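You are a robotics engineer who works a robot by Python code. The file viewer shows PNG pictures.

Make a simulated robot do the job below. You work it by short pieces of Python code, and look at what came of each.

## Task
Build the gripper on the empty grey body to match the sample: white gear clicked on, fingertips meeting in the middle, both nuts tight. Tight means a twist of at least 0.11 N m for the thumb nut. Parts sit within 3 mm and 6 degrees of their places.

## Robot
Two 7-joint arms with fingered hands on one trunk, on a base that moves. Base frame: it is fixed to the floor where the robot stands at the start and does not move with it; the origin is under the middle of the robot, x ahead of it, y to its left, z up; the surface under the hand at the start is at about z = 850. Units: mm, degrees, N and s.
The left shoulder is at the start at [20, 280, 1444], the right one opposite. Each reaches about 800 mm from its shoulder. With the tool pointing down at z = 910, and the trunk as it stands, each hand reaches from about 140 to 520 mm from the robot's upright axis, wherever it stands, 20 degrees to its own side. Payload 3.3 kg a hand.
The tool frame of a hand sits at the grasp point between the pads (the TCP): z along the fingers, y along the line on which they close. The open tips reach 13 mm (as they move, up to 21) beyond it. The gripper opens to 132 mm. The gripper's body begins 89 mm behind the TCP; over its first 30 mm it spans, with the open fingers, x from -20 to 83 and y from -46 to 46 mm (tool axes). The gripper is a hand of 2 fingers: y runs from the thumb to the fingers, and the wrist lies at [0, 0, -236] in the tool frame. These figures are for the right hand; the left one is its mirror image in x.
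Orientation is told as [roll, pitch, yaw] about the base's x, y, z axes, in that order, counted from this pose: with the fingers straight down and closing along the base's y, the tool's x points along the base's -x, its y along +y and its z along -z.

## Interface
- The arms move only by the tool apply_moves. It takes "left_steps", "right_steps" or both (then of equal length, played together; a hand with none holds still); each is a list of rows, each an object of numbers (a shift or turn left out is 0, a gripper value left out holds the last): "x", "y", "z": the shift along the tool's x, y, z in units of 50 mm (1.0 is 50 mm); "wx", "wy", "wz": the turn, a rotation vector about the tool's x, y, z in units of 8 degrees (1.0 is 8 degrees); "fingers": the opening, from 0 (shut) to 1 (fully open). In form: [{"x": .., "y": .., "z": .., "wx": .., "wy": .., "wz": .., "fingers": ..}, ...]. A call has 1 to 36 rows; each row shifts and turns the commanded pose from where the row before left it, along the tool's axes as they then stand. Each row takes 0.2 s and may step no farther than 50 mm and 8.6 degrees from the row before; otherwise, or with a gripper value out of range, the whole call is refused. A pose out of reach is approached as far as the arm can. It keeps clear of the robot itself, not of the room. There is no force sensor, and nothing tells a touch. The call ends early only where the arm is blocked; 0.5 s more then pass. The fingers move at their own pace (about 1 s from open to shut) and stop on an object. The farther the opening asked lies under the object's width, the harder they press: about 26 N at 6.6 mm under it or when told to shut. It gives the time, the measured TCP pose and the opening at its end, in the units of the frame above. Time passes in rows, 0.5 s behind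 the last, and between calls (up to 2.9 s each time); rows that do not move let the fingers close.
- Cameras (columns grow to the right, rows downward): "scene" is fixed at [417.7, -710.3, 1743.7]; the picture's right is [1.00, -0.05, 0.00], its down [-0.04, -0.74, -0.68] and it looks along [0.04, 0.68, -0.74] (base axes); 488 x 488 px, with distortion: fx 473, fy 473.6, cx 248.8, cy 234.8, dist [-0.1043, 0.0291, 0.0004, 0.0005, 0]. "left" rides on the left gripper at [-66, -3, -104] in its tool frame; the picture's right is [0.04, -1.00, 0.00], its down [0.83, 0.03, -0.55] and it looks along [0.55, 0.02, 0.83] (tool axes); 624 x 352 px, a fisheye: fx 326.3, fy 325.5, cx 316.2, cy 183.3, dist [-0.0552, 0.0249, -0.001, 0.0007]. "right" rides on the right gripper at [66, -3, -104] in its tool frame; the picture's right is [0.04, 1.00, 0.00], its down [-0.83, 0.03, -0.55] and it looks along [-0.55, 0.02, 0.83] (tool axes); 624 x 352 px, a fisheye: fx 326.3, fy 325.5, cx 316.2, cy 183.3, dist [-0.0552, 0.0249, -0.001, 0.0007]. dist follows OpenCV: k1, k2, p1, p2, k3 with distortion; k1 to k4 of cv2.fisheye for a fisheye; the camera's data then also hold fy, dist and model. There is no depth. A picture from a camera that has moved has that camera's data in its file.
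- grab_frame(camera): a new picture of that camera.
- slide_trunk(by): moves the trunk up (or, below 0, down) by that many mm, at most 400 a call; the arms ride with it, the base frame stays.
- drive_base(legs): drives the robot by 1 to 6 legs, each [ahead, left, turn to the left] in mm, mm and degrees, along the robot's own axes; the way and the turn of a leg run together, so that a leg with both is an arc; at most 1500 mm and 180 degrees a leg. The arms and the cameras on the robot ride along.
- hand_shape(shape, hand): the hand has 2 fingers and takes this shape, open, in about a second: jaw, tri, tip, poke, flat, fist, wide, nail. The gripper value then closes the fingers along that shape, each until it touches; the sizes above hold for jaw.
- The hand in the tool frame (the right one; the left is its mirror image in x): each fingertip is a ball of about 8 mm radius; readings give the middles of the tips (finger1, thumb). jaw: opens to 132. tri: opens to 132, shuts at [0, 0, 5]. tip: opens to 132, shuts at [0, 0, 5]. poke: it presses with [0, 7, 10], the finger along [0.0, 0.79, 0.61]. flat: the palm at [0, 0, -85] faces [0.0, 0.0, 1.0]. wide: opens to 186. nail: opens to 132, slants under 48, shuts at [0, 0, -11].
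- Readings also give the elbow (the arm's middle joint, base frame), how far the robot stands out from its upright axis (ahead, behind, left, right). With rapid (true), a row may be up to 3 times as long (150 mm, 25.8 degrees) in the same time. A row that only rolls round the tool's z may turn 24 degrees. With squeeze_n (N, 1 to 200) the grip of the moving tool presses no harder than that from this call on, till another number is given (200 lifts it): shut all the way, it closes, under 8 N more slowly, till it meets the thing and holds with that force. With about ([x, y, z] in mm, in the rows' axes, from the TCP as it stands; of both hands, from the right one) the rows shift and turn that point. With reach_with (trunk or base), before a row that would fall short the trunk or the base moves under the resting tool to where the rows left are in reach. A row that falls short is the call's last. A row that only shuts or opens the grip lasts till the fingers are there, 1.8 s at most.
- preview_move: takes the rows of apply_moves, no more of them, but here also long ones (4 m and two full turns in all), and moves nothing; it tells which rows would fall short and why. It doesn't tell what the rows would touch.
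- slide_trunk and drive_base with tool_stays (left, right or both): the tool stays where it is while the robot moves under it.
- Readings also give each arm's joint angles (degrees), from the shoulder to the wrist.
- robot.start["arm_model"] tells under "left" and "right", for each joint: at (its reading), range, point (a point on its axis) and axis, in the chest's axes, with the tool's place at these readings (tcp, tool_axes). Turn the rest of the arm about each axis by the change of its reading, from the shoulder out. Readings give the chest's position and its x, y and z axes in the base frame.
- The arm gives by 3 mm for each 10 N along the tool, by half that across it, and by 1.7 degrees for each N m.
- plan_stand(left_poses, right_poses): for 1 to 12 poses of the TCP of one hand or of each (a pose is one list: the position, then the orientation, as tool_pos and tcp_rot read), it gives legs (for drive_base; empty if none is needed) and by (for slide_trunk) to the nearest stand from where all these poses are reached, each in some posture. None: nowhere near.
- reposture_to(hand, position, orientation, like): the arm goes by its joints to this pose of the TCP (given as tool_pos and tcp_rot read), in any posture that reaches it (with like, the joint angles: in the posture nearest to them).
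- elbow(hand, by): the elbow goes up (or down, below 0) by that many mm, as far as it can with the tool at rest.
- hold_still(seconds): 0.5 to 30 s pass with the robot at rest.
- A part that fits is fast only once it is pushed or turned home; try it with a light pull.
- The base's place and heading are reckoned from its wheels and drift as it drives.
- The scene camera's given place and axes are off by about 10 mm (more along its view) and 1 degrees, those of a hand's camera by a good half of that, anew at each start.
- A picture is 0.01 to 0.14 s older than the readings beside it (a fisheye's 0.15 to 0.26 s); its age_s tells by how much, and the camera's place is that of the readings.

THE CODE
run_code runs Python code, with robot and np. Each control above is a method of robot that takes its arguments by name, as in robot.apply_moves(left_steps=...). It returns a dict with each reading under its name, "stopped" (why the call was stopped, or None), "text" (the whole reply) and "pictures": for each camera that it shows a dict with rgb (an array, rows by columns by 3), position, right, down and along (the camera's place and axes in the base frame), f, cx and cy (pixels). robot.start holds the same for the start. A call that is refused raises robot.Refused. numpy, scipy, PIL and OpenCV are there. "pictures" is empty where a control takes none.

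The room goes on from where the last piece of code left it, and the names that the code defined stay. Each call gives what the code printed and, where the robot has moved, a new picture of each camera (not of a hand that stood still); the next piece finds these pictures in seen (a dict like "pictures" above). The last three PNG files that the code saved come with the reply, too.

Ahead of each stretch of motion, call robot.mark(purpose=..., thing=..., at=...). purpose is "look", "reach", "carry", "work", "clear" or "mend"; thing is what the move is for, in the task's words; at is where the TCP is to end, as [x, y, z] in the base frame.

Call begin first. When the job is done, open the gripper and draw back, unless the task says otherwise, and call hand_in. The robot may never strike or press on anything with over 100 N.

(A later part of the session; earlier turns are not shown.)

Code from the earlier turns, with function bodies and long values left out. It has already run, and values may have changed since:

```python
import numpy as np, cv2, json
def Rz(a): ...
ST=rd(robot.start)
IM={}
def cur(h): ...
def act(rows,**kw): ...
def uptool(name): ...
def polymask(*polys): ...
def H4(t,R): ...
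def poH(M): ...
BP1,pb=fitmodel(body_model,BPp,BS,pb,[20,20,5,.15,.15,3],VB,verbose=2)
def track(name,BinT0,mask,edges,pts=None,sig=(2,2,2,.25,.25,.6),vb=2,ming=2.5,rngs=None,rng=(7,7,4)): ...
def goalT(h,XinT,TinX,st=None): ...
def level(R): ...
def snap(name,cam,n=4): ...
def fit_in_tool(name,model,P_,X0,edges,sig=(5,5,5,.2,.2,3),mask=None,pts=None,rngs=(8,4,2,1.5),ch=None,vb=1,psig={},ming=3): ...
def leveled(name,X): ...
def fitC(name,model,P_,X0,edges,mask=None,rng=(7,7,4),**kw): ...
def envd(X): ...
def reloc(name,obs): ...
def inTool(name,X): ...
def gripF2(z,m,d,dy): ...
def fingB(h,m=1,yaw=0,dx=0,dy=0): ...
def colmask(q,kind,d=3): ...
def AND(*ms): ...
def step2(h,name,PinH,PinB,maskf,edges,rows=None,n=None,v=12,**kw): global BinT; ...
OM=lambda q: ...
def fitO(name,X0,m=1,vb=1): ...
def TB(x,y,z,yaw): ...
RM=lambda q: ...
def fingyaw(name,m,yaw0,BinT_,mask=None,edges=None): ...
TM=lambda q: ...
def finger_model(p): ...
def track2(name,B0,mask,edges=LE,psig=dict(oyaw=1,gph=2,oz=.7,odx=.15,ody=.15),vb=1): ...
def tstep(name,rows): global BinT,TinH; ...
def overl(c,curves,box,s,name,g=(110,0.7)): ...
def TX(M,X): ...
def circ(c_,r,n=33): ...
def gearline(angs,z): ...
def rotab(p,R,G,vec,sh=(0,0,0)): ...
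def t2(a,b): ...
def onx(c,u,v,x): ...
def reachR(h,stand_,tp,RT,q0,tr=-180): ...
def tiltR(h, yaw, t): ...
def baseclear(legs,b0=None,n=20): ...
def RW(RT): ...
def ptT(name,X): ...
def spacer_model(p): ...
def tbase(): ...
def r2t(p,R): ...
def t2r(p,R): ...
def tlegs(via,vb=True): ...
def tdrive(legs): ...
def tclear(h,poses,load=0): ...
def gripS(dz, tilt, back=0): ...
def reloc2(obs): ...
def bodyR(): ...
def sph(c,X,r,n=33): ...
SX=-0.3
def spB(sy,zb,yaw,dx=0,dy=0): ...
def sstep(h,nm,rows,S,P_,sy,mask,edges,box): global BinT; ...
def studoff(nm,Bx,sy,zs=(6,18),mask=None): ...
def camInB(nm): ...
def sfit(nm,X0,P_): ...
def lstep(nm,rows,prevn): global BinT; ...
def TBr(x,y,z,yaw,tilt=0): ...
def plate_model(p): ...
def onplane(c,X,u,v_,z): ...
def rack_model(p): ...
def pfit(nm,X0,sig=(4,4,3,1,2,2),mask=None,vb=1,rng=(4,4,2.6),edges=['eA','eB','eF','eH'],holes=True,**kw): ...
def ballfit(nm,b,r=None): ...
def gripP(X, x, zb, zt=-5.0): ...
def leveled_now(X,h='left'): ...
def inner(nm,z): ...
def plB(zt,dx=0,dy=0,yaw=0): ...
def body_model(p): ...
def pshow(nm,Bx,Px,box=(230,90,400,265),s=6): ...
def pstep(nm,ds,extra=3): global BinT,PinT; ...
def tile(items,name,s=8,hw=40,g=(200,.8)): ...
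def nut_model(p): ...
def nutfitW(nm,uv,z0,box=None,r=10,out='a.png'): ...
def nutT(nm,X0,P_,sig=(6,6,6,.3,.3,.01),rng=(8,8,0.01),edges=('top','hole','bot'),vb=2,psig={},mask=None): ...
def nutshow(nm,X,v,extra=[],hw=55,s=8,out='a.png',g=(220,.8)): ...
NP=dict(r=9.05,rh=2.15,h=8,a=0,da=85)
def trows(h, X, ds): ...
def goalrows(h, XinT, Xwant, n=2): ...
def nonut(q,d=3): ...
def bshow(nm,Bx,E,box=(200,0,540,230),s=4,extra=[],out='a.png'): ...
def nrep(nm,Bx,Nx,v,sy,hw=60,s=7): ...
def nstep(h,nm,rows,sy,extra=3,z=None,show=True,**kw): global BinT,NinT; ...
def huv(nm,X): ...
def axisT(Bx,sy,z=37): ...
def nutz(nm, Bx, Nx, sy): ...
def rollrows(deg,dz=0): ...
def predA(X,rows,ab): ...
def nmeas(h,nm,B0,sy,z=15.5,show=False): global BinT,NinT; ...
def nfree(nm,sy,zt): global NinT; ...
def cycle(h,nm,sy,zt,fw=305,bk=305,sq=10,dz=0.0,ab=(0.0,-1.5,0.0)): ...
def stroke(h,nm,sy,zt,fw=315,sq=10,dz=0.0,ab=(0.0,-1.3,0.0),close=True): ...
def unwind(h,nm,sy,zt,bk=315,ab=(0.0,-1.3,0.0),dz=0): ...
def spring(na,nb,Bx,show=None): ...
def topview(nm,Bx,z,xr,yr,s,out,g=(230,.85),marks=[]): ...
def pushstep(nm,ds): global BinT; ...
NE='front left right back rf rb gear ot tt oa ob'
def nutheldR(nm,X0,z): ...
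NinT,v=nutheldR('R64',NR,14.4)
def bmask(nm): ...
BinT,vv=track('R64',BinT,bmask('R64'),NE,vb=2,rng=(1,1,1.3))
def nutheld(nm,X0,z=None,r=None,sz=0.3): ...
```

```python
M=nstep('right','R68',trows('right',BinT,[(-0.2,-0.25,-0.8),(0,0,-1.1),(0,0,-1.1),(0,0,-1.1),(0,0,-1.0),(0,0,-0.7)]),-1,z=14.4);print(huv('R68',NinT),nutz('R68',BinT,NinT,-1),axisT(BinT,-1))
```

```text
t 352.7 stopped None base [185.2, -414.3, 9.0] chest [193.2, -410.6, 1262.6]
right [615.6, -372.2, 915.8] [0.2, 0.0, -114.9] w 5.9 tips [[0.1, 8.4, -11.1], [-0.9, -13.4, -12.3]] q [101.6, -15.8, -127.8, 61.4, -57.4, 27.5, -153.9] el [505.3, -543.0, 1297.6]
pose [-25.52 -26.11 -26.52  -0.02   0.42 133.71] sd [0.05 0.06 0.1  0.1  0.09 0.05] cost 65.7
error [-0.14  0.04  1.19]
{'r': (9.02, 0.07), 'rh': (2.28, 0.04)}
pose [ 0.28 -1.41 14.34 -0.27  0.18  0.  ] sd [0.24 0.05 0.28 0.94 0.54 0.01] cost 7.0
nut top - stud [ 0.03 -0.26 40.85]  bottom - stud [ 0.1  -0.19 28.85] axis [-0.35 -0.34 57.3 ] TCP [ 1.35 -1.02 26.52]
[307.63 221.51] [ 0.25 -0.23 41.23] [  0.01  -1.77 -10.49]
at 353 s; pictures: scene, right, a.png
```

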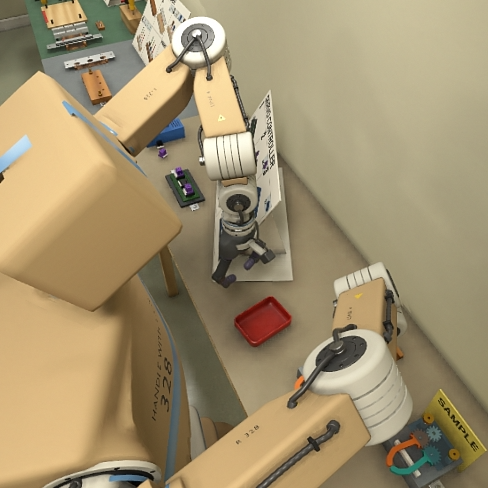

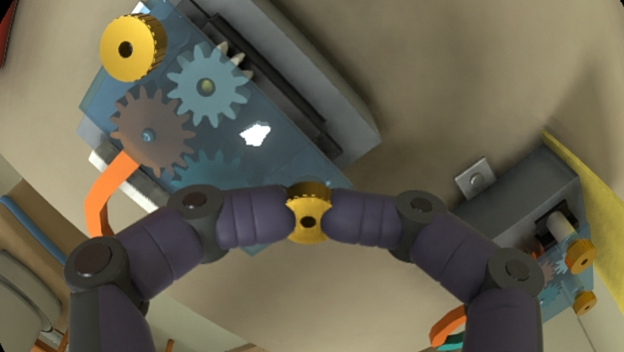

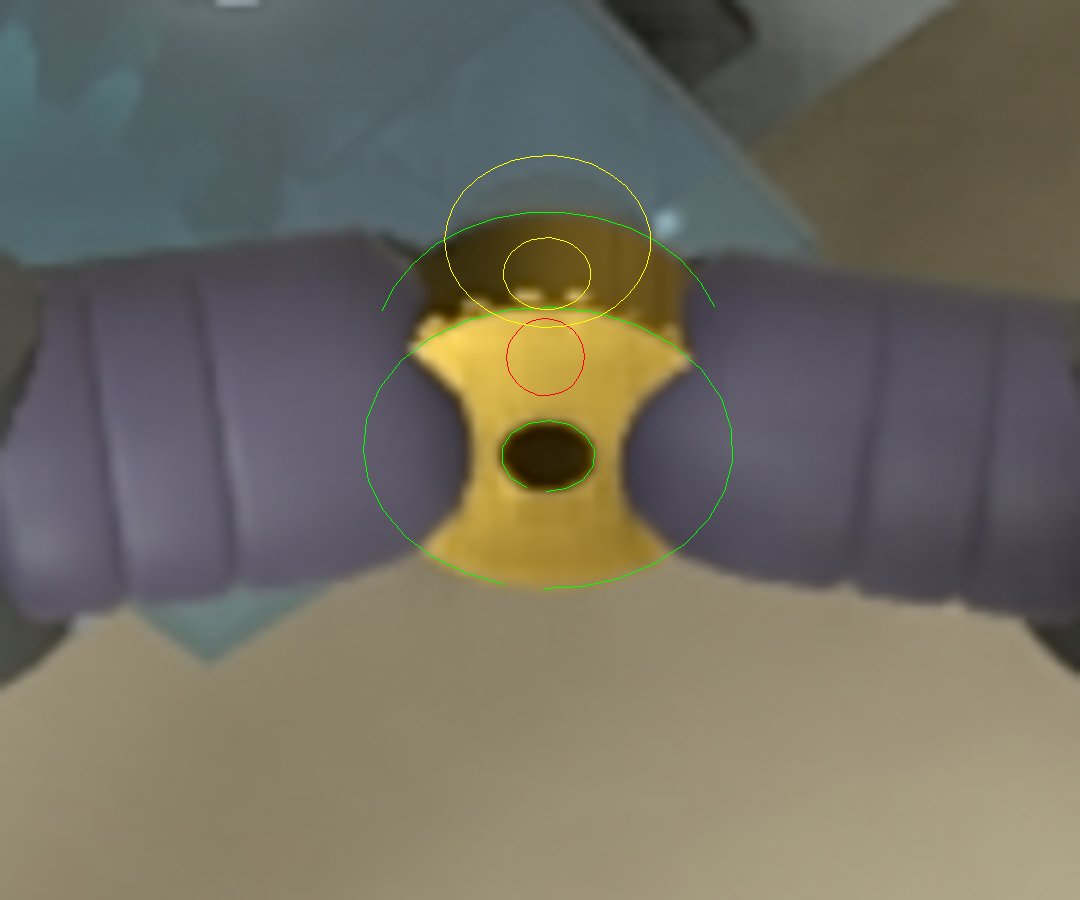

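```python
robot.mark(purpose='work',thing='thumb nut on the right stud',at=[float(x) for x in cur('right')[0]])
ab=[-0.1,-1.5,0.0];rows=[{'z':0.9/50}]+rollrows(312)+[{}]*2
r=robot.preview_move(right_steps=rows,about=ab);print(r['text'])
r=act({'right':rows},about=ab)
q=nmeas('right','R69',predA(BinT,rows,ab),-1);zt=nfree('R69',-1,40.3)
```

```text
every row is in reach
right fingertips at the last pose, as now bent (base frame): [[624.0, -368.0, 926.0], [604.0, -376.0, 927.0]]
t 356.6 stopped None base [185.2, -414.3, 9.0] chest [194.0, -411.2, 1257.5]
right [615.7, -372.6, 915.5] [0.0, -0.2, -67.1] w 5.9 tips [[0.7, 10.0, -10.6], [-0.9, -13.4, -12.3]] q [93.8, -13.8, -109.5, 52.7, -75.4, 14.2, 144.2] el [511.1, -549.5, 1260.5]
pose [-35.38   1.57 -25.68   0.15   0.36  85.58] sd [0.05 0.03 0.09 0.12 0.09 0.04] cost 87.9
error [-0.4  -0.01  0.15] axis in tool [  0.12  -1.21 -11.23] TCP z 25.77438476638072
{'r': (8.97, 0.09), 'rh': (2.29, 0.04)}
pose [ 0.1  -1.07 14.52 -0.36 -0.14 -0.  ] sd [0.04 0.05 0.01 0.68 0.79 0.01] cost 2.0
nut top [ 0.12  0.01 40.54]
at 357 s; pictures: scene, right, a.png
```

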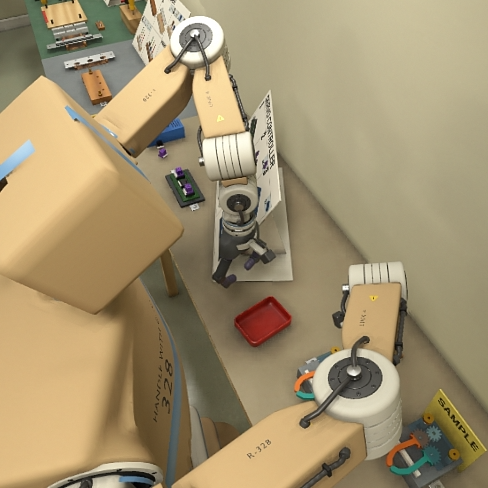

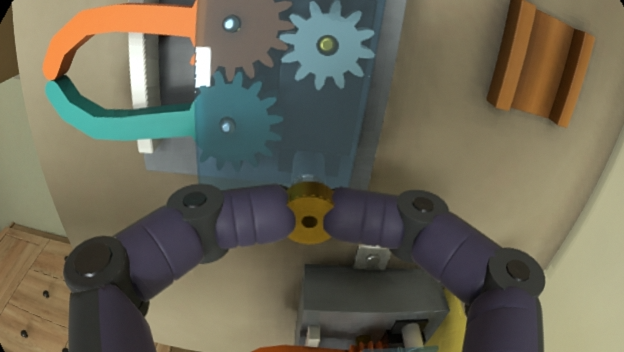

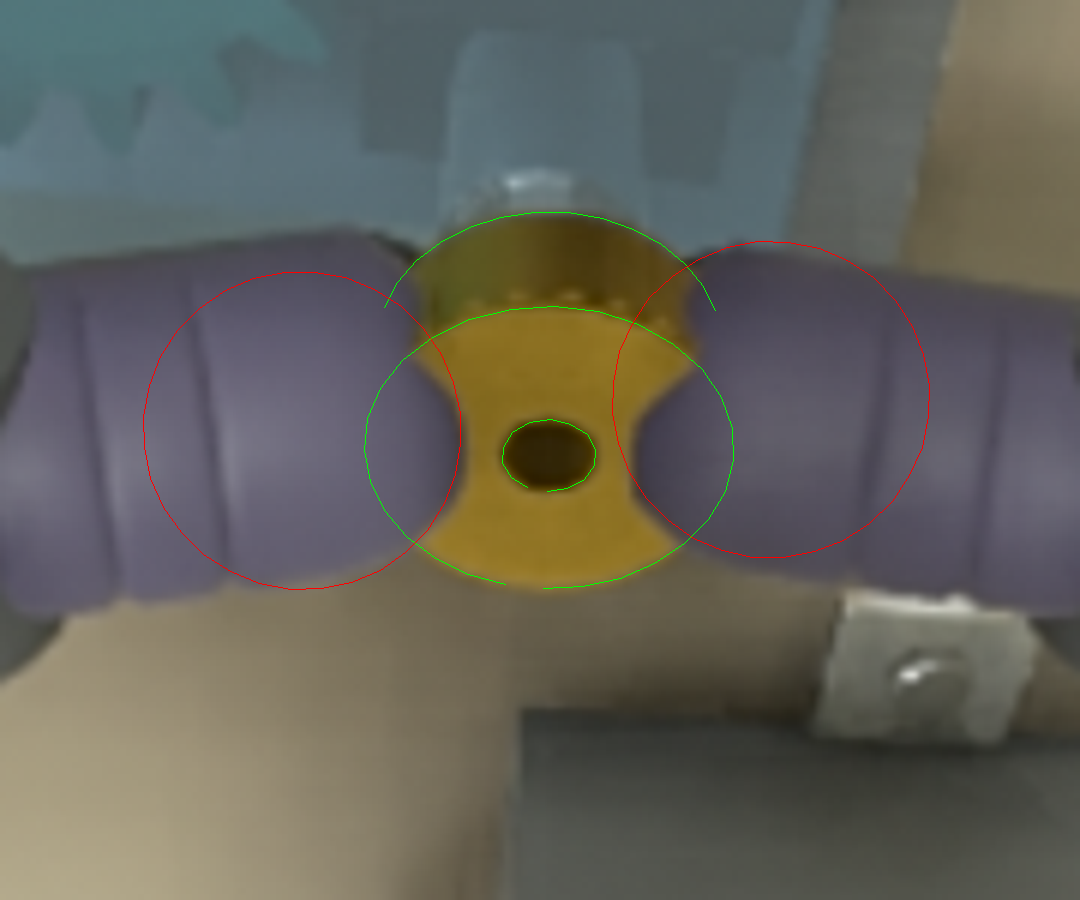

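```python
zt=unwind('right','R70',-1,zt,bk=312,ab=(0.0,-1.3,0.0))
```

```text
t 361.6 stopped None base [185.2, -414.3, 9.0] chest [194.0, -410.9, 1255.5]
right [616.3, -374.3, 915.0] [0.1, 0.0, -114.9] w 28.2 tips [[0.1, 21.4, -9.9], [0.6, -21.8, -11.0]] q [103.7, -15.9, -129.6, 63.4, -54.8, 29.3, -151.6] el [506.4, -541.2, 1303.3]
pose [-25.84 -27.11 -25.09  -0.17   0.47 133.62] sd [0.05 0.05 0.1  0.1  0.08 0.05] cost 68.7
error [ 0.96 -1.16 -0.78] axis in tool [  0.39  -2.85 -12.02] TCP z 24.990096091667947
{'r': (9.01, 0.04), 'rh': (2.25, 0.04)}
pose [-0.25 -2.5  15.55 -0.89  0.48  0.  ] sd [0.04 0.03 0.01 0.54 0.53 0.01] cost 4.5
nut top [ 0.24 -0.23 40.73]
at 362 s; pictures: scene, right, a.png
```

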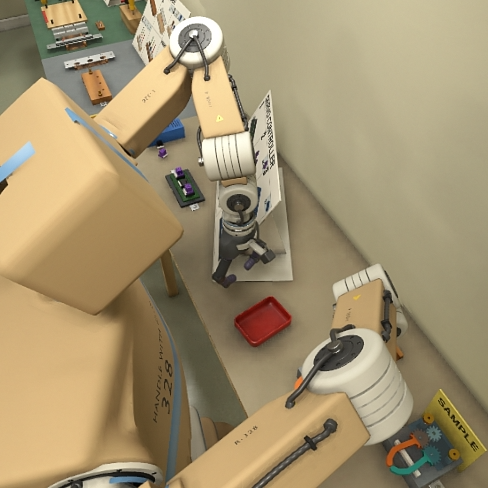

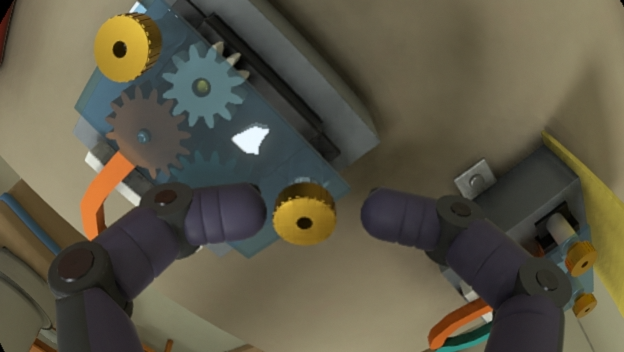

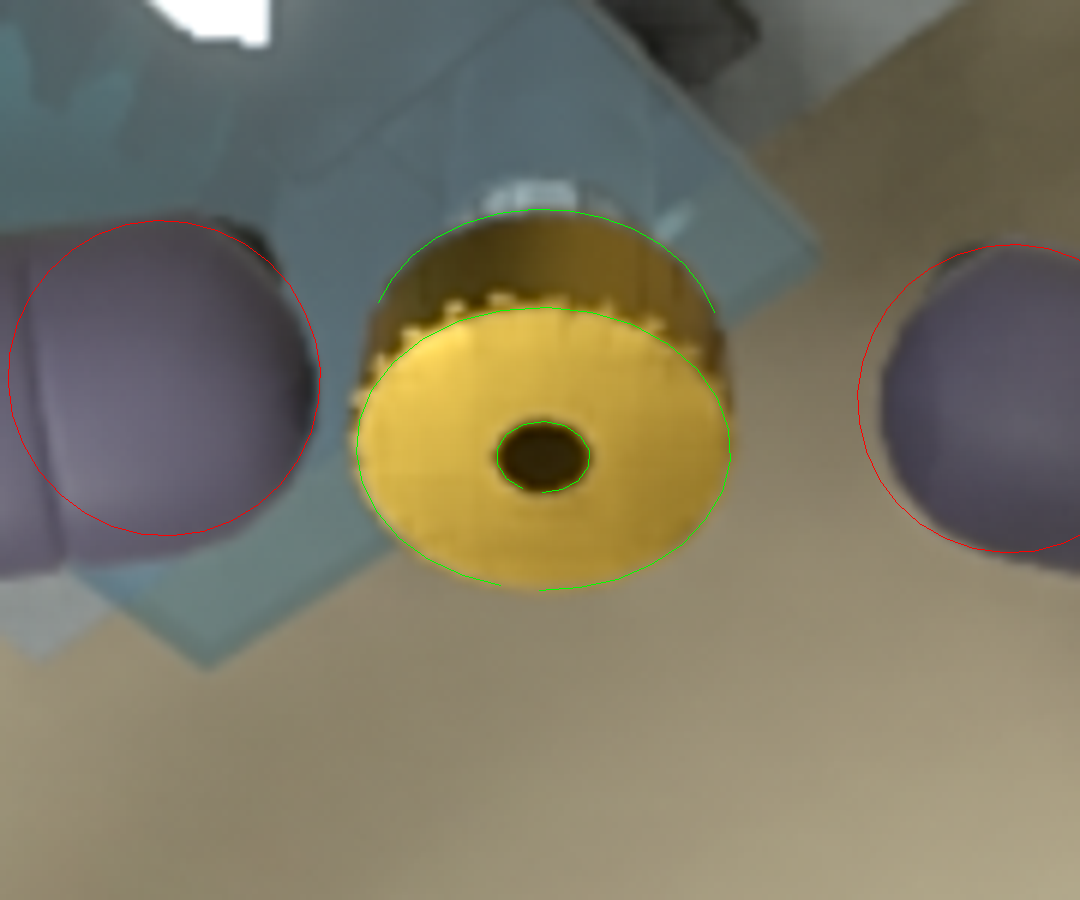

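```python
def cycle(h,nm,sy,zt,fw=305,bk=305,sq=10,dz=0.0,ab=(0.0,-1.5,0.0),op=0.23):
    a=axisT(BinT,sy);ab=list(ab)
    sh={'x':float((a[0]-ab[0])/50),'y':float((a[1]-ab[1])/50),'z':float(dz/50)}
    rows=[sh,{'fingers':0.0}]+rollrows(fw)+[{},{'fingers':op}]+rollrows(-bk)
    rows+=[{}]*min(2,36-len(rows));print(len(rows))
    r=act({h:rows},about=ab,squeeze_n=sq)
    q=nmeas(h,nm,predA(BinT,rows,ab),sy);return nfree(nm,sy,zt-0.6)
zt=cycle('right','R71',-1,zt,fw=315,bk=315,dz=-0.5,ab=(0.0,-1.5,0.0))
```

```text
36
t 370.5 stopped None base [185.2, -414.3, 9.0] chest [194.6, -410.8, 1259.4]
right [614.8, -371.8, 914.8] [0.1, -0.2, -114.7] w 30.7 tips [[0.6, 23.6, -10.9], [0.2, -24.0, -12.4]] q [104.1, -16.6, -131.6, 63.7, -52.5, 30.2, -150.1] el [505.0, -541.0, 1304.5]
pose [-24.66 -25.33 -25.21   0.02   0.34 135.14] sd [0.05 0.05 0.1  0.1  0.09 0.05] cost 66.7
error [-0.64  0.93 -0.26] axis in tool [ -0.29  -0.38 -11.78] TCP z 25.2254803074838
{'r': (9.03, 0.04), 'rh': (2.23, 0.04)}
pose [ 0.27 -0.02 14.9  -0.64  0.45  0.  ] sd [0.04 0.03 0.01 0.53 0.53 0.01] cost 4.7
nut top [ 0.26 -0.24 40.13]
at 371 s; pictures: scene, a.png
```

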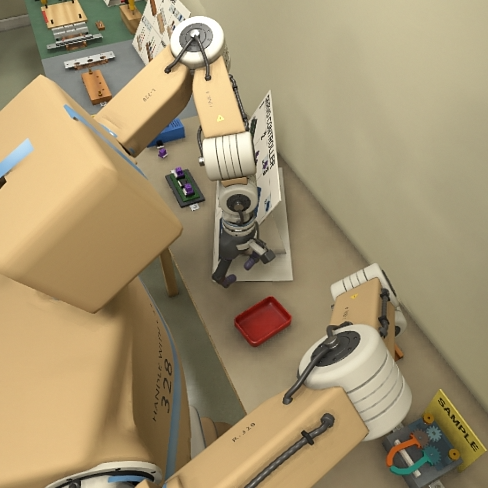

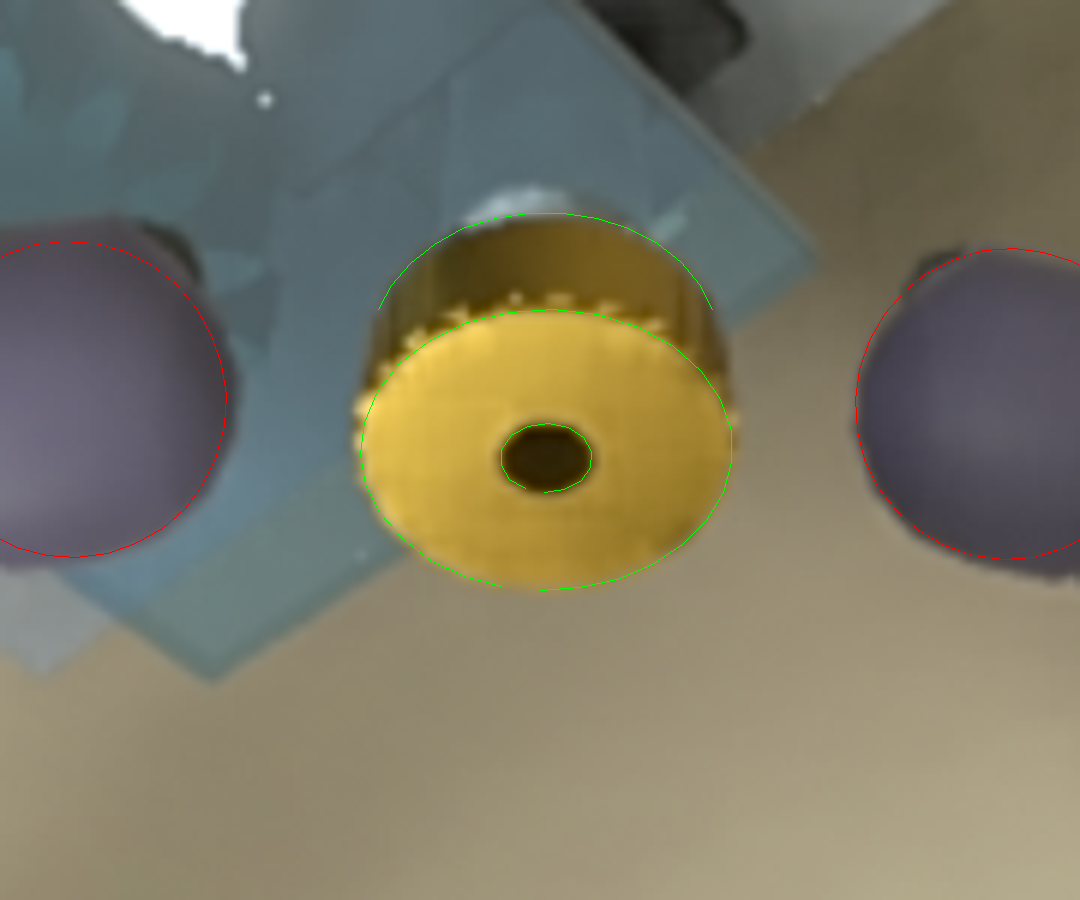

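```python
zt=cycle('right','R72',-1,zt,fw=315,bk=315,dz=0.2,ab=(0.0,-1.3,0.0))
```

```text
36
t 379.5 stopped None base [185.2, -414.3, 9.0] chest [194.3, -410.3, 1256.6]
right [616.2, -371.3, 914.1] [0.2, -0.1, -114.8] w 31.5 tips [[-0.1, 23.7, -11.3], [0.2, -24.0, -12.4]] q [104.2, -16.2, -130.9, 63.9, -53.2, 29.8, -150.4] el [502.4, -540.6, 1302.6]
pose [-24.76 -25.56 -24.92  -0.19   0.62 133.61] sd [0.05 0.05 0.1  0.1  0.09 0.04] cost 76.4
error [ 0.47  0.56 -0.21] axis in tool [ -0.62  -1.24 -12.2 ] TCP z 24.816913448143268
{'r': (9.03, 0.04), 'rh': (2.23, 0.04)}
pose [ 0.57 -0.88 14.72 -0.8   0.23  0.  ] sd [0.04 0.03 0.01 0.53 0.54 0.01] cost 5.1
nut top [ 0.26 -0.23 39.5 ]
at 380 s; pictures: scene, a.png
```

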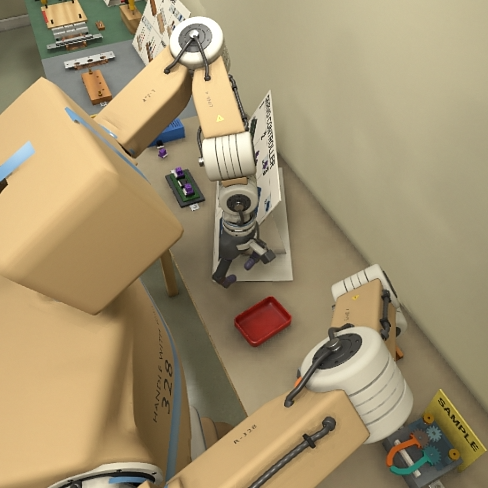

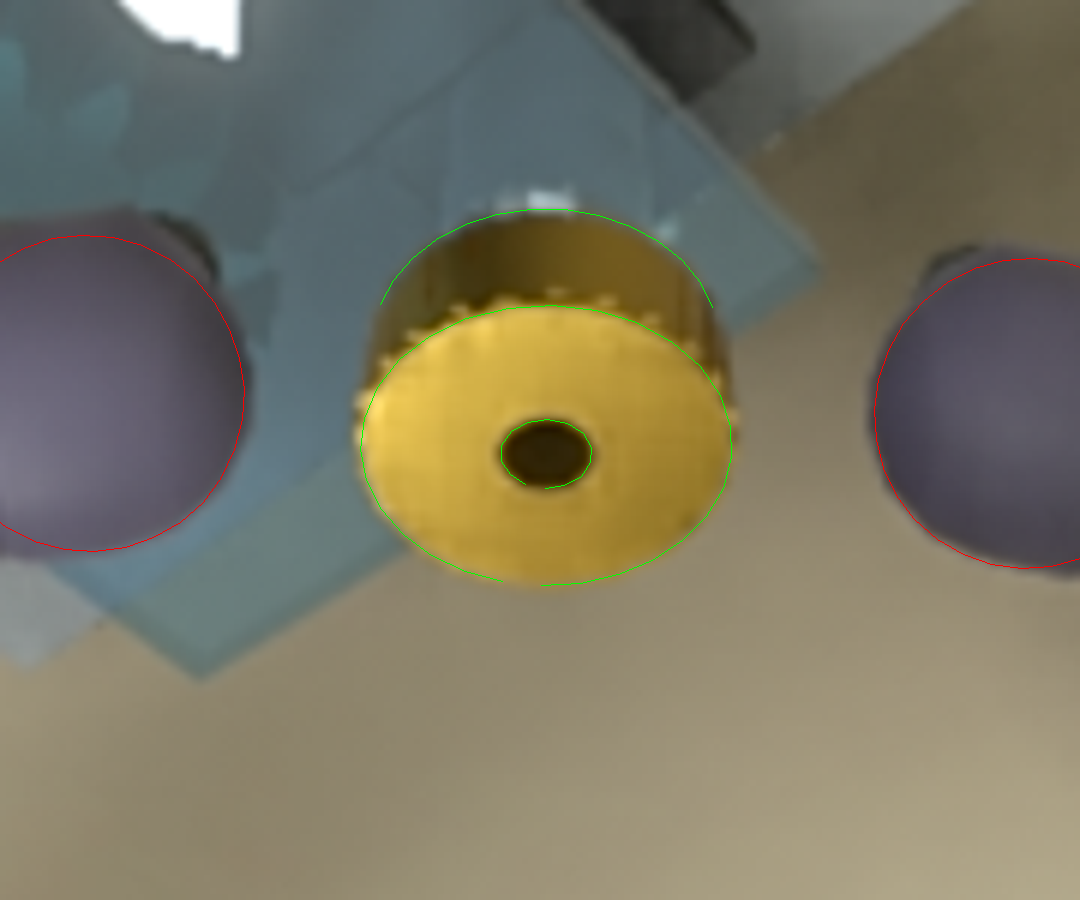

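```python
zt=cycle('right','R73',-1,zt,fw=315,bk=315,dz=0.3,ab=(0.0,-1.4,0.0))
```

```text
36
t 388.2 stopped None base [185.2, -414.3, 9.0] chest [193.5, -412.1, 1254.6]
right [614.3, -373.5, 913.7] [0.0, 0.0, -114.8] w 30.0 tips [[-0.1, 23.7, -11.3], [0.5, -24.1, -10.7]] q [105.1, -16.1, -132.0, 65.1, -51.5, 30.4, -149.1] el [502.2, -543.6, 1302.2]
pose [-25.82 -25.99 -24.7   -0.21   0.45 134.57] sd [0.05 0.06 0.1  0.1  0.09 0.05] cost 72.0
error [-0.65 -0.53  0.05] axis in tool [  0.79  -1.34 -12.44] TCP z 24.561098186037732
{'r': (9.0, 0.05), 'rh': (2.25, 0.04)}
pose [-0.87 -1.04 14.33 -0.34  0.3   0.  ] sd [0.04 0.03 0.01 0.54 0.58 0.01] cost 5.6
nut top [ 0.22 -0.2  38.82]
at 388 s; pictures: scene, a.png
```

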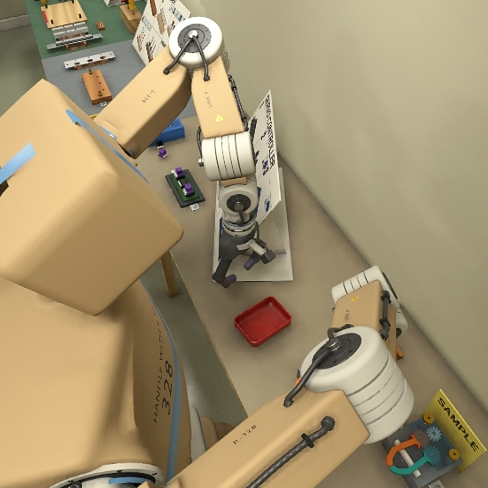

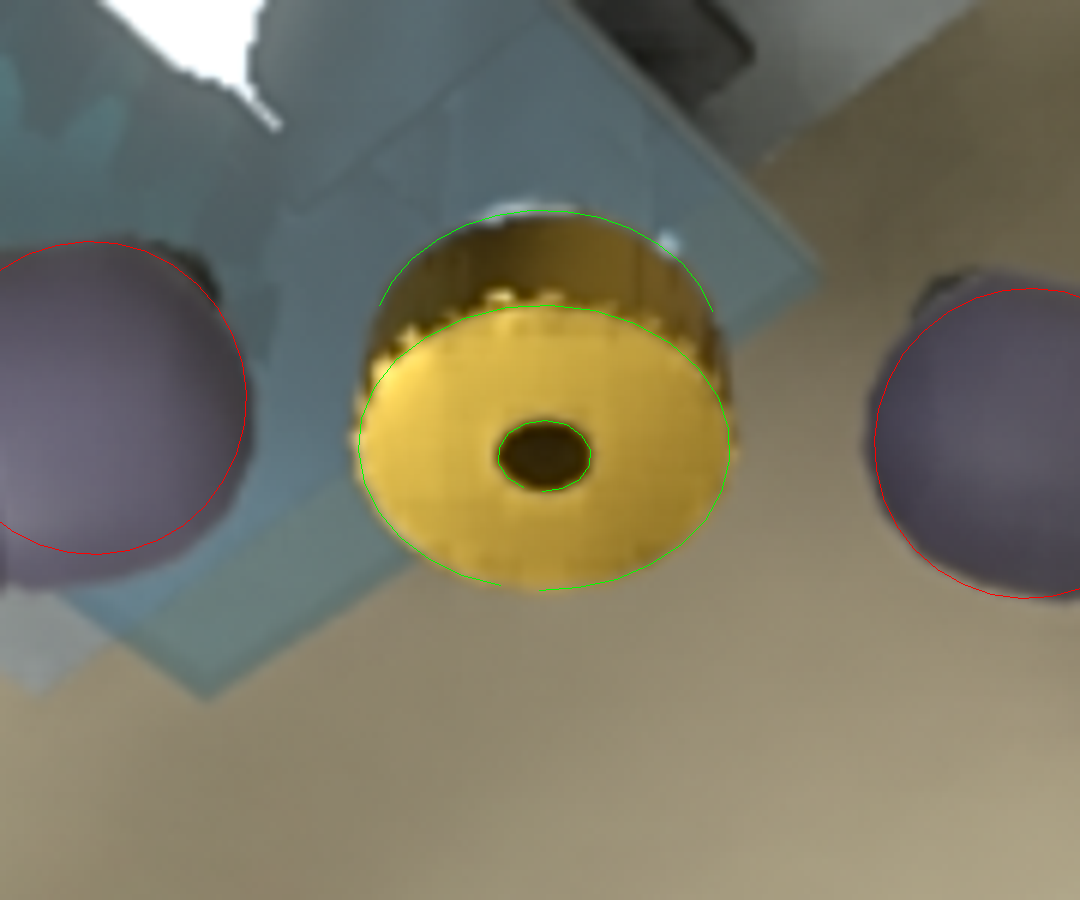

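```python
zt=stroke('right','R74',-1,zt,fw=318,sq=14,dz=0.5,ab=(0.0,-1.5,0.0))
```

```text
t 393.1 stopped None base [185.2, -414.3, 9.0] chest [194.9, -412.0, 1256.7]
right [617.8, -374.3, 914.1] [-0.2, -0.1, -72.9] w 9.3 tips [[-0.6, 10.3, -12.0], [0.7, -14.8, -12.1]] q [92.4, -14.0, -107.1, 49.9, -77.5, 12.3, 147.3] el [514.1, -546.4, 1256.6]
pose [-38.37  -2.56 -23.65   0.17   0.13  90.26] sd [0.06 0.04 0.1  0.13 0.09 0.04] cost 83.1
error [ 1.03 -3.02 -0.31] axis in tool [  2.99  -2.61 -13.25] TCP z 23.767119627053468
{'r': (8.89, 0.09), 'rh': (2.29, 0.04)}
pose [-3.1  -2.48 14.46  0.33  0.12 -0.  ] sd [0.04 0.05 0.01 0.7  0.81 0.01] cost 2.9
nut top [ 0.13 -0.   38.07]
at 393 s; pictures: scene, right, a.png
```

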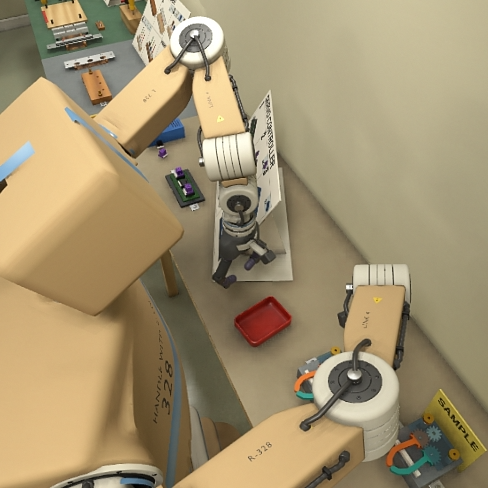

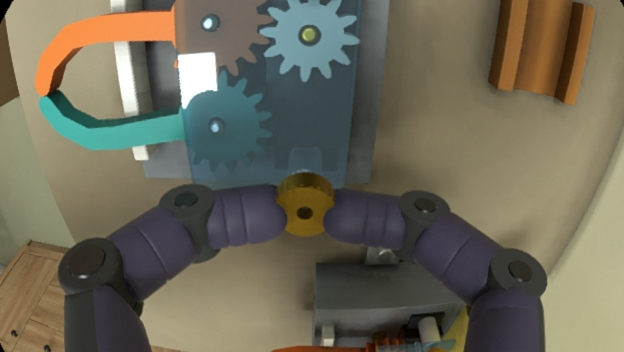

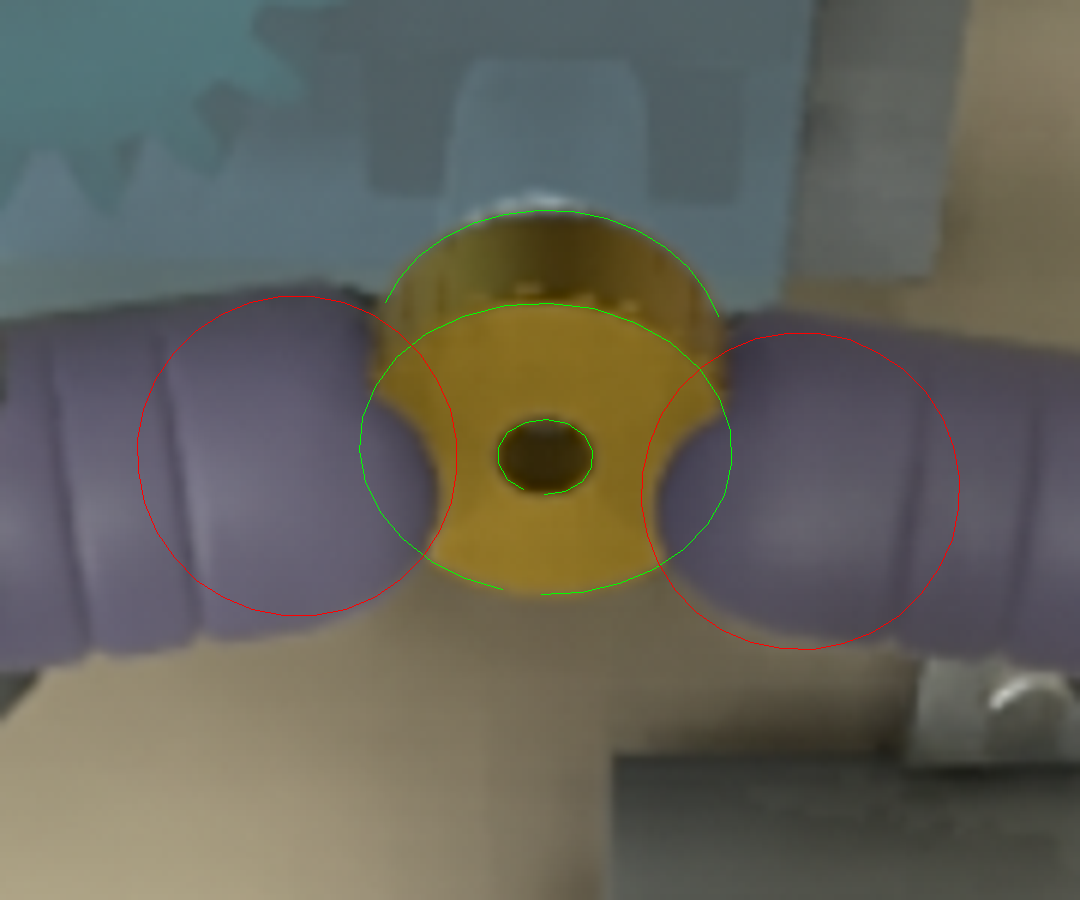

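```python
q=snap('R74b','right',20);B_closed=BinT.copy();st0=dict(ST)
r=act({'right':[{'fingers':0.25},{},{},{}]})
q=snap('R75','right',20)
mk=polymask([(0,175),(624,175),(624,352),(0,352)])
Ba,_=track('R74b',B_closed,mk,NE,vb=1,rng=(.01,.01,.01),rngs=(2,1.5,1.5))
Bb2,_=track('R75',B_closed,mk,NE,vb=1,rng=(3,3,1.3),rngs=(2,1.5,1.5))
print('yaw change',poH(Bb2)[5]-poH(Ba)[5],'reading',st0['right_tcp_rot'],ST['right_tcp_rot'])
spring('R74b','R75',Ba);spring('R74','R74b',Ba)
BinT=Bb2;zt=nfree('R75',-1,38)
```

```text
t 394.9 stopped None base [185.2, -414.3, 9.0] chest [193.6, -410.3, 1256.5]
right [616.3, -371.5, 914.3] [-0.3, -0.1, -72.9] w 33.6 tips [[-0.4, 24.8, -11.4], [0.4, -25.0, -10.5]] q [92.3, -14.4, -107.2, 49.4, -77.5, 12.5, 147.2] el [509.6, -546.4, 1256.8]
pose [-38.32  -2.57 -23.68   0.04   0.19  90.28] sd [0.06 0.03 0.1  0.16 0.09 0.04] cost 79.3
pose [-35.26  -3.2  -23.94   0.13   0.12  91.56] sd [0.06 0.03 0.09 0.15 0.08 0.04] cost 94.4
yaw change 1.28675173780519 reading [-0.2, -0.1, -72.9] [-0.3, -0.1, -72.9]
52 points; world moved in tool [3.234, 0.071, -0.363, 0.003, -0.106, 1.129] sd [0.031, 0.031, 0.057, 0.031, 0.019, 0.022] median res 0.31128222926938065 twist N m 0.664
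53 points; world moved in tool [0.0, -0.001, 0.001, 0.001, -0.001, -0.001] sd [0.011, 0.014, 0.029, 0.017, 0.012, 0.008] median res 0.003546764389923851 twist N m -0.001
{'r': (9.08, 0.05), 'rh': (2.29, 0.04)}
pose [ 0.28 -2.36 13.97 -0.15  0.99 -0.  ] sd [0.04 0.04 0.01 0.57 0.53 0.01] cost 6.1
nut top [ 0.1  -0.   38.21]
at 395 s; pictures: scene, right, a.png
```

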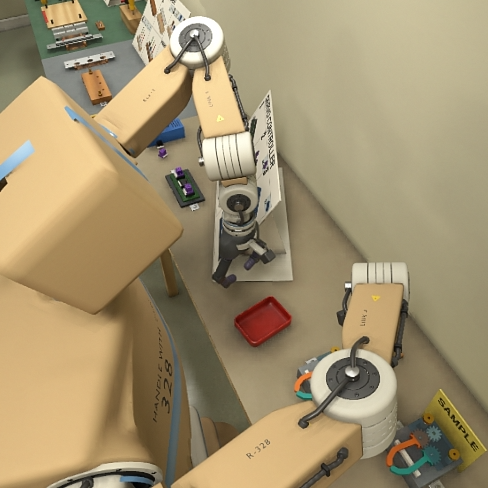

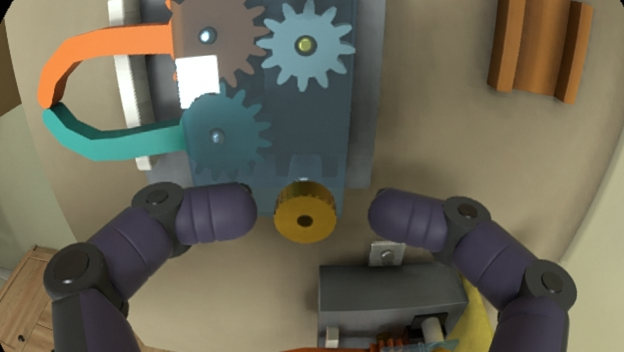

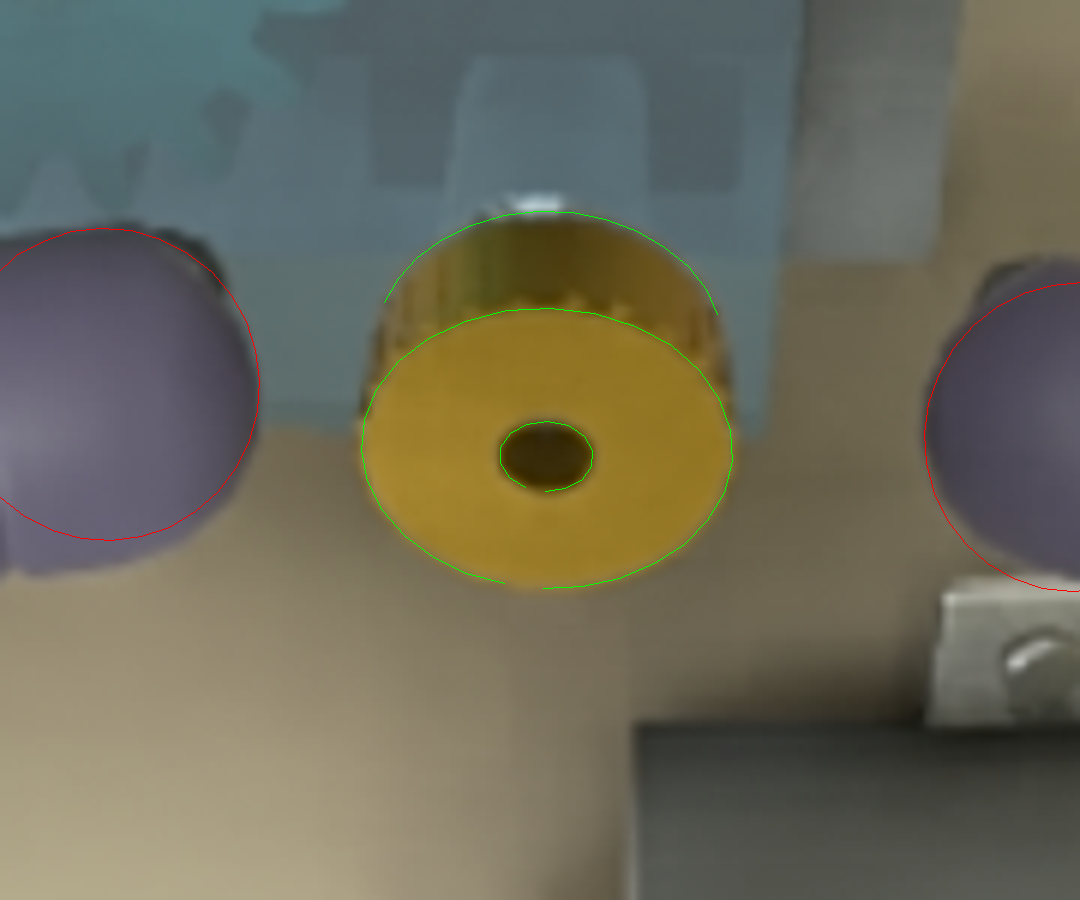

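```python
ab=[0.0,-1.5,0.0];a=axisT(BinT,-1);print(a)
sh={'x':float((a[0]-ab[0])/50),'y':float((a[1]-0.2-ab[1])/50)}
rows=[sh]+rollrows(-150)+[{}]*4
r=act({'right':rows},about=ab)
q=nmeas('right','R76',predA(BinT,rows,ab),-1);zt=nfree('R76',-1,38.1);print('yaw sum',poH(BinT)[5]+ST['right_tcp_rot'][2])
bshow('R76',BinT,NE,box=(0,0,624,352),s=2.2,out='b.png')
```

```text
[ -0.09  -2.46 -12.98]
t 397.6 stopped None base [185.2, -414.3, 9.0] chest [193.5, -410.3, 1256.9]
right [611.6, -371.3, 914.6] [0.0, 0.2, 76.9] w 33.7 tips [[-0.4, 24.8, -11.4], [0.4, -25.0, -10.5]] q [100.8, -14.8, -123.8, 61.5, -61.3, 25.1, 12.3] el [509.3, -548.3, 1293.4]
pose [ 30.61  15.87 -24.37  -0.09  -0.43 -58.57] sd [0.08 0.06 0.09 0.12 0.09 0.05] cost 33.7
error [-0.48  0.08  0.32] axis in tool [ -0.26  -1.99 -12.68] TCP z 24.33096652461528
{'r': (9.01, 0.06), 'rh': (2.24, 0.04)}
pose [ 0.17 -2.44 13.77 -0.29  0.52  0.  ] sd [0.04 0.04 0.01 0.58 0.63 0.01] cost 10.2
nut top [ 0.39 -0.24 37.98]
yaw sum 18.32520683468347
at 398 s; pictures: scene, right, a.png, b.png
```

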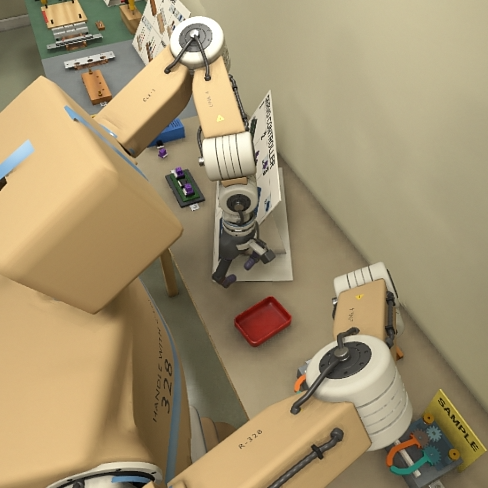

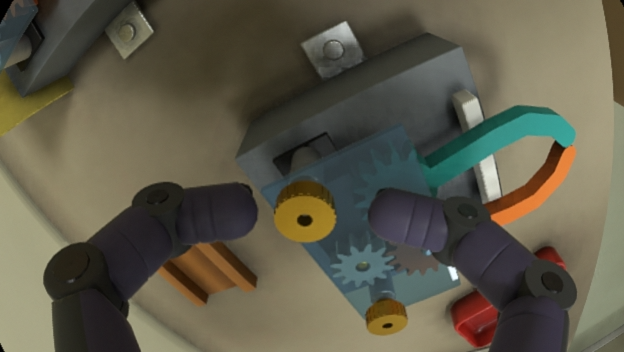

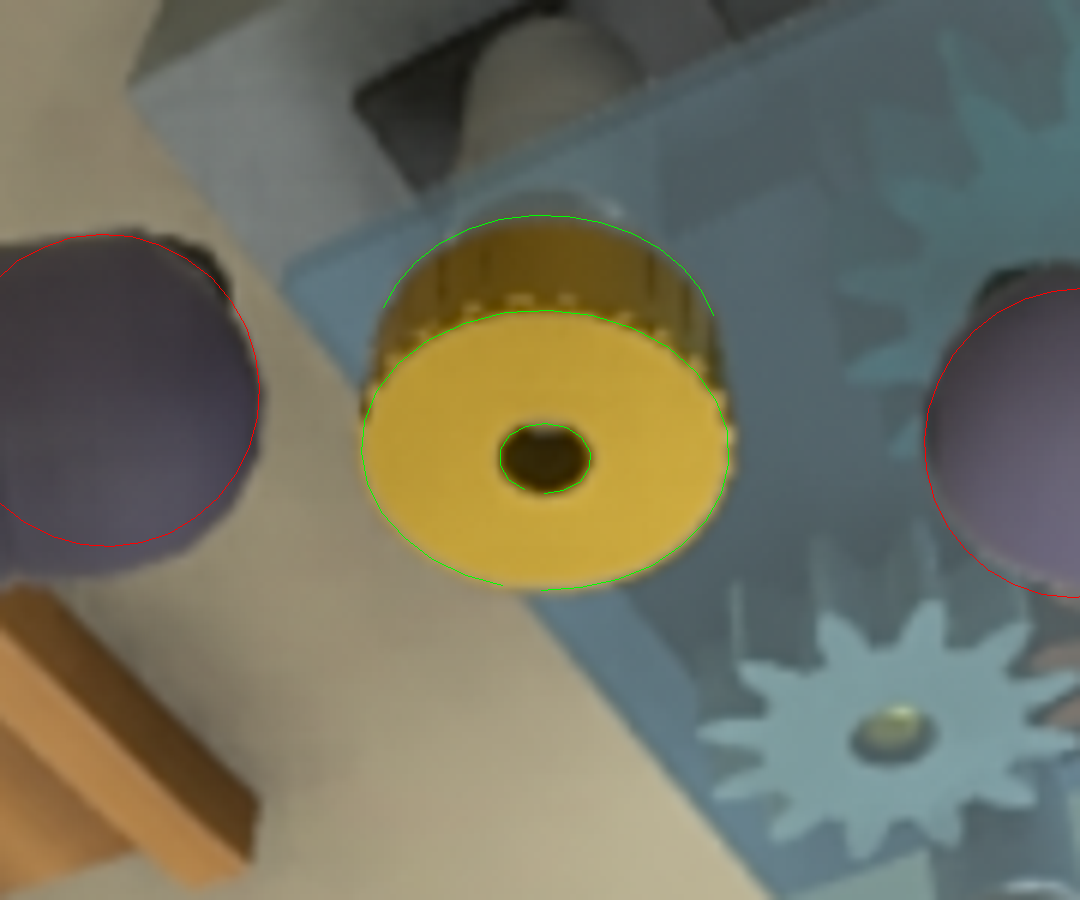

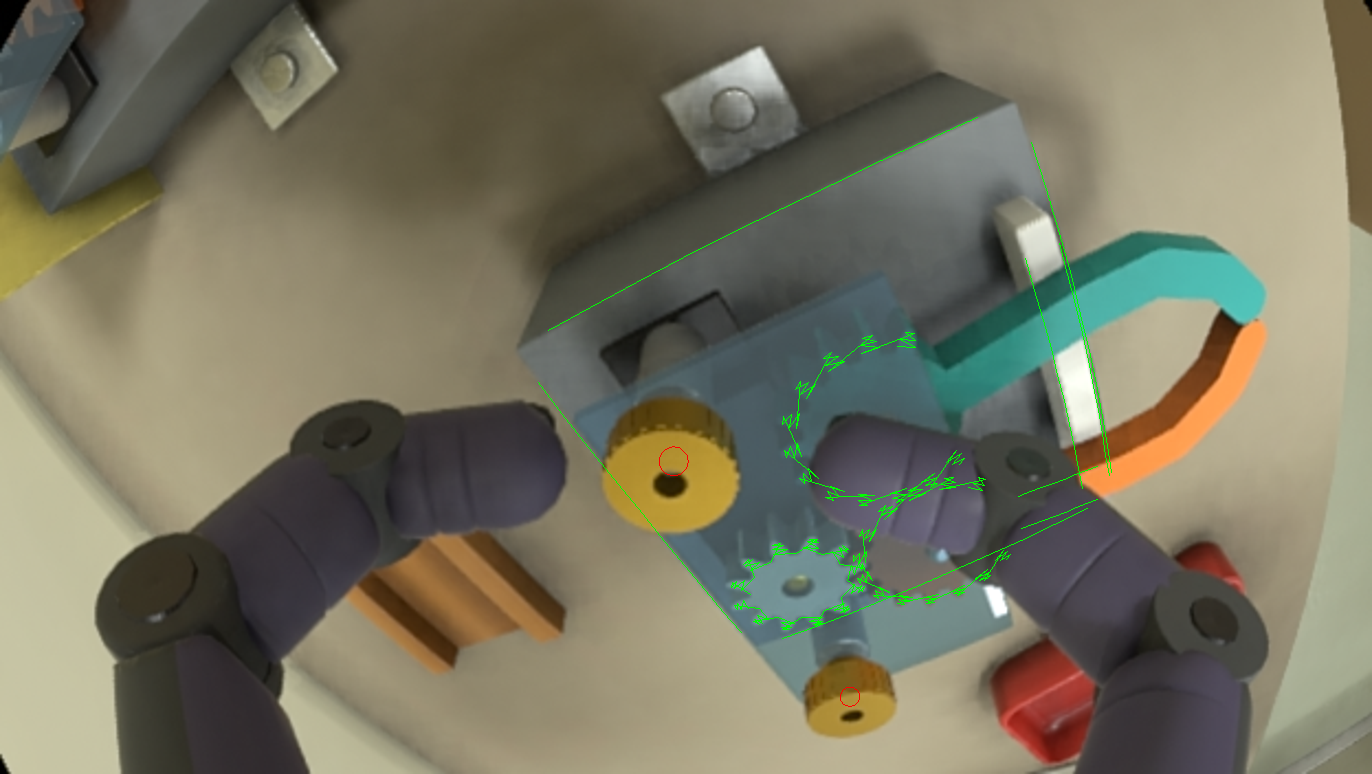

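```python
def nut1z(nm,Bx):
    X0=Bx@H4([SX,BP1['sy']-0.2,38],np.eye(3));X0[:3,:3]=X0[:3,:3]@Rz(-poH(X0)[5])
    X,v=nutT(nm,X0,dict(NP,r=9.0,rh=2.25),sig=(2,2,.01,1,1,.01),rng=(2,2,.01),edges=('top','hole'),psig=dict(r=.2,rh=.2),vb=1,mask=lambda e:np.ones(len(e),bool))
    return nutz(nm,Bx,X,1)
print('left nut top',nut1z('R76',BinT))
rows=[{'y':-0.6/50},{'fingers':0.0}]+rollrows(110)+[{}]*4
r=act({'right':rows},about=ab,squeeze_n=14)
q=nmeas('right','R77',predA(BinT,rows,ab),-1);zt=nfree('R77',-1,38.1);print('yaw sum',poH(BinT)[5]+ST['right_tcp_rot'][2])
import shutil;shutil.copy('a.png','b.png')
B_closed=BinT.copy();st0=dict(ST)
r=act({'right':[{'fingers':0.25},{},{},{}]})
q=nmeas('right','R78',B_closed,-1);zt=nfree('R78',-1,38.1);print('yaw sum',poH(BinT)[5]+ST['right_tcp_rot'][2])
print('yaw change',poH(BinT)[5]-poH(B_closed)[5]);spring('R77','R78',B_closed)
```

```text
{'r': (9.06, 0.08), 'rh': (2.2, 0.08)}
pose [60.58 34.71 13.56 -0.24  0.44  0.  ] sd [0.08 0.06 0.01 0.55 0.53 0.01] cost 6.0
left nut top [ 0.12 -0.03 38.05]
t 401.1 stopped None base [185.2, -414.2, 9.0] chest [193.4, -410.2, 1256.9]
right [612.5, -368.4, 914.3] [0.0, -0.2, -33.2] w 10.7 tips [[0.1, 10.5, -13.0], [0.1, -15.9, -12.3]] q [94.6, -14.2, -111.8, 53.9, -73.3, 16.1, 112.2] el [511.5, -545.1, 1266.0]
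pose [-23.74  20.01 -23.65   0.16   0.    51.67] sd [0.06 0.03 0.07 0.13 0.12 0.05] cost 66.5
error [-1.71  3.62 -0.57] axis in tool [ -3.82  -2.16 -13.25] TCP z 23.738253680798238
{'r': (8.92, 0.08), 'rh': (2.21, 0.04)}
pose [ 3.84 -2.04 14.34 -0.15 -0.01  0.  ] sd [0.05 0.05 0.01 0.66 0.72 0.01] cost 3.6
nut top [ 0.1   0.08 38.11]
yaw sum 18.471207245570106
t 402.9 stopped None base [185.2, -414.3, 9.0] chest [193.3, -412.1, 1257.5]
right [614.8, -370.6, 913.8] [-0.1, -0.4, -33.0] w 34.1 tips [[-0.8, 24.6, -10.6], [0.0, -24.6, -12.0]] q [94.7, -14.3, -112.1, 53.6, -73.3, 16.2, 111.8] el [506.8, -547.3, 1266.5]
pose [-27.4   20.6  -23.5    0.32  -0.08  51.54] sd [0.06 0.03 0.07 0.13 0.12 0.05] cost 69.8
error [ 1.92 -3.16 -0.05] axis in tool [ -0.16  -1.74 -13.3 ] TCP z 23.6876591070472
{'r': (9.03, 0.05), 'rh': (2.29, 0.04)}
pose [ 0.32 -1.54 14.39 -0.32  1.06  0.  ] sd [0.04 0.04 0.01 0.56 0.54 0.01] cost 6.6
nut top [ 0.16  0.13 38.27]
yaw sum 18.543284711099147
yaw change -0.12792253447096158
34 points; world moved in tool [-3.292, 0.714, 0.323, 0.085, 0.404, -0.201] sd [0.043, 0.094, 0.245, 0.081, 0.057, 0.031] median res 0.2904847418242724 twist N m -0.118
at 403 s; pictures: scene, right, b.png, a.png
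```

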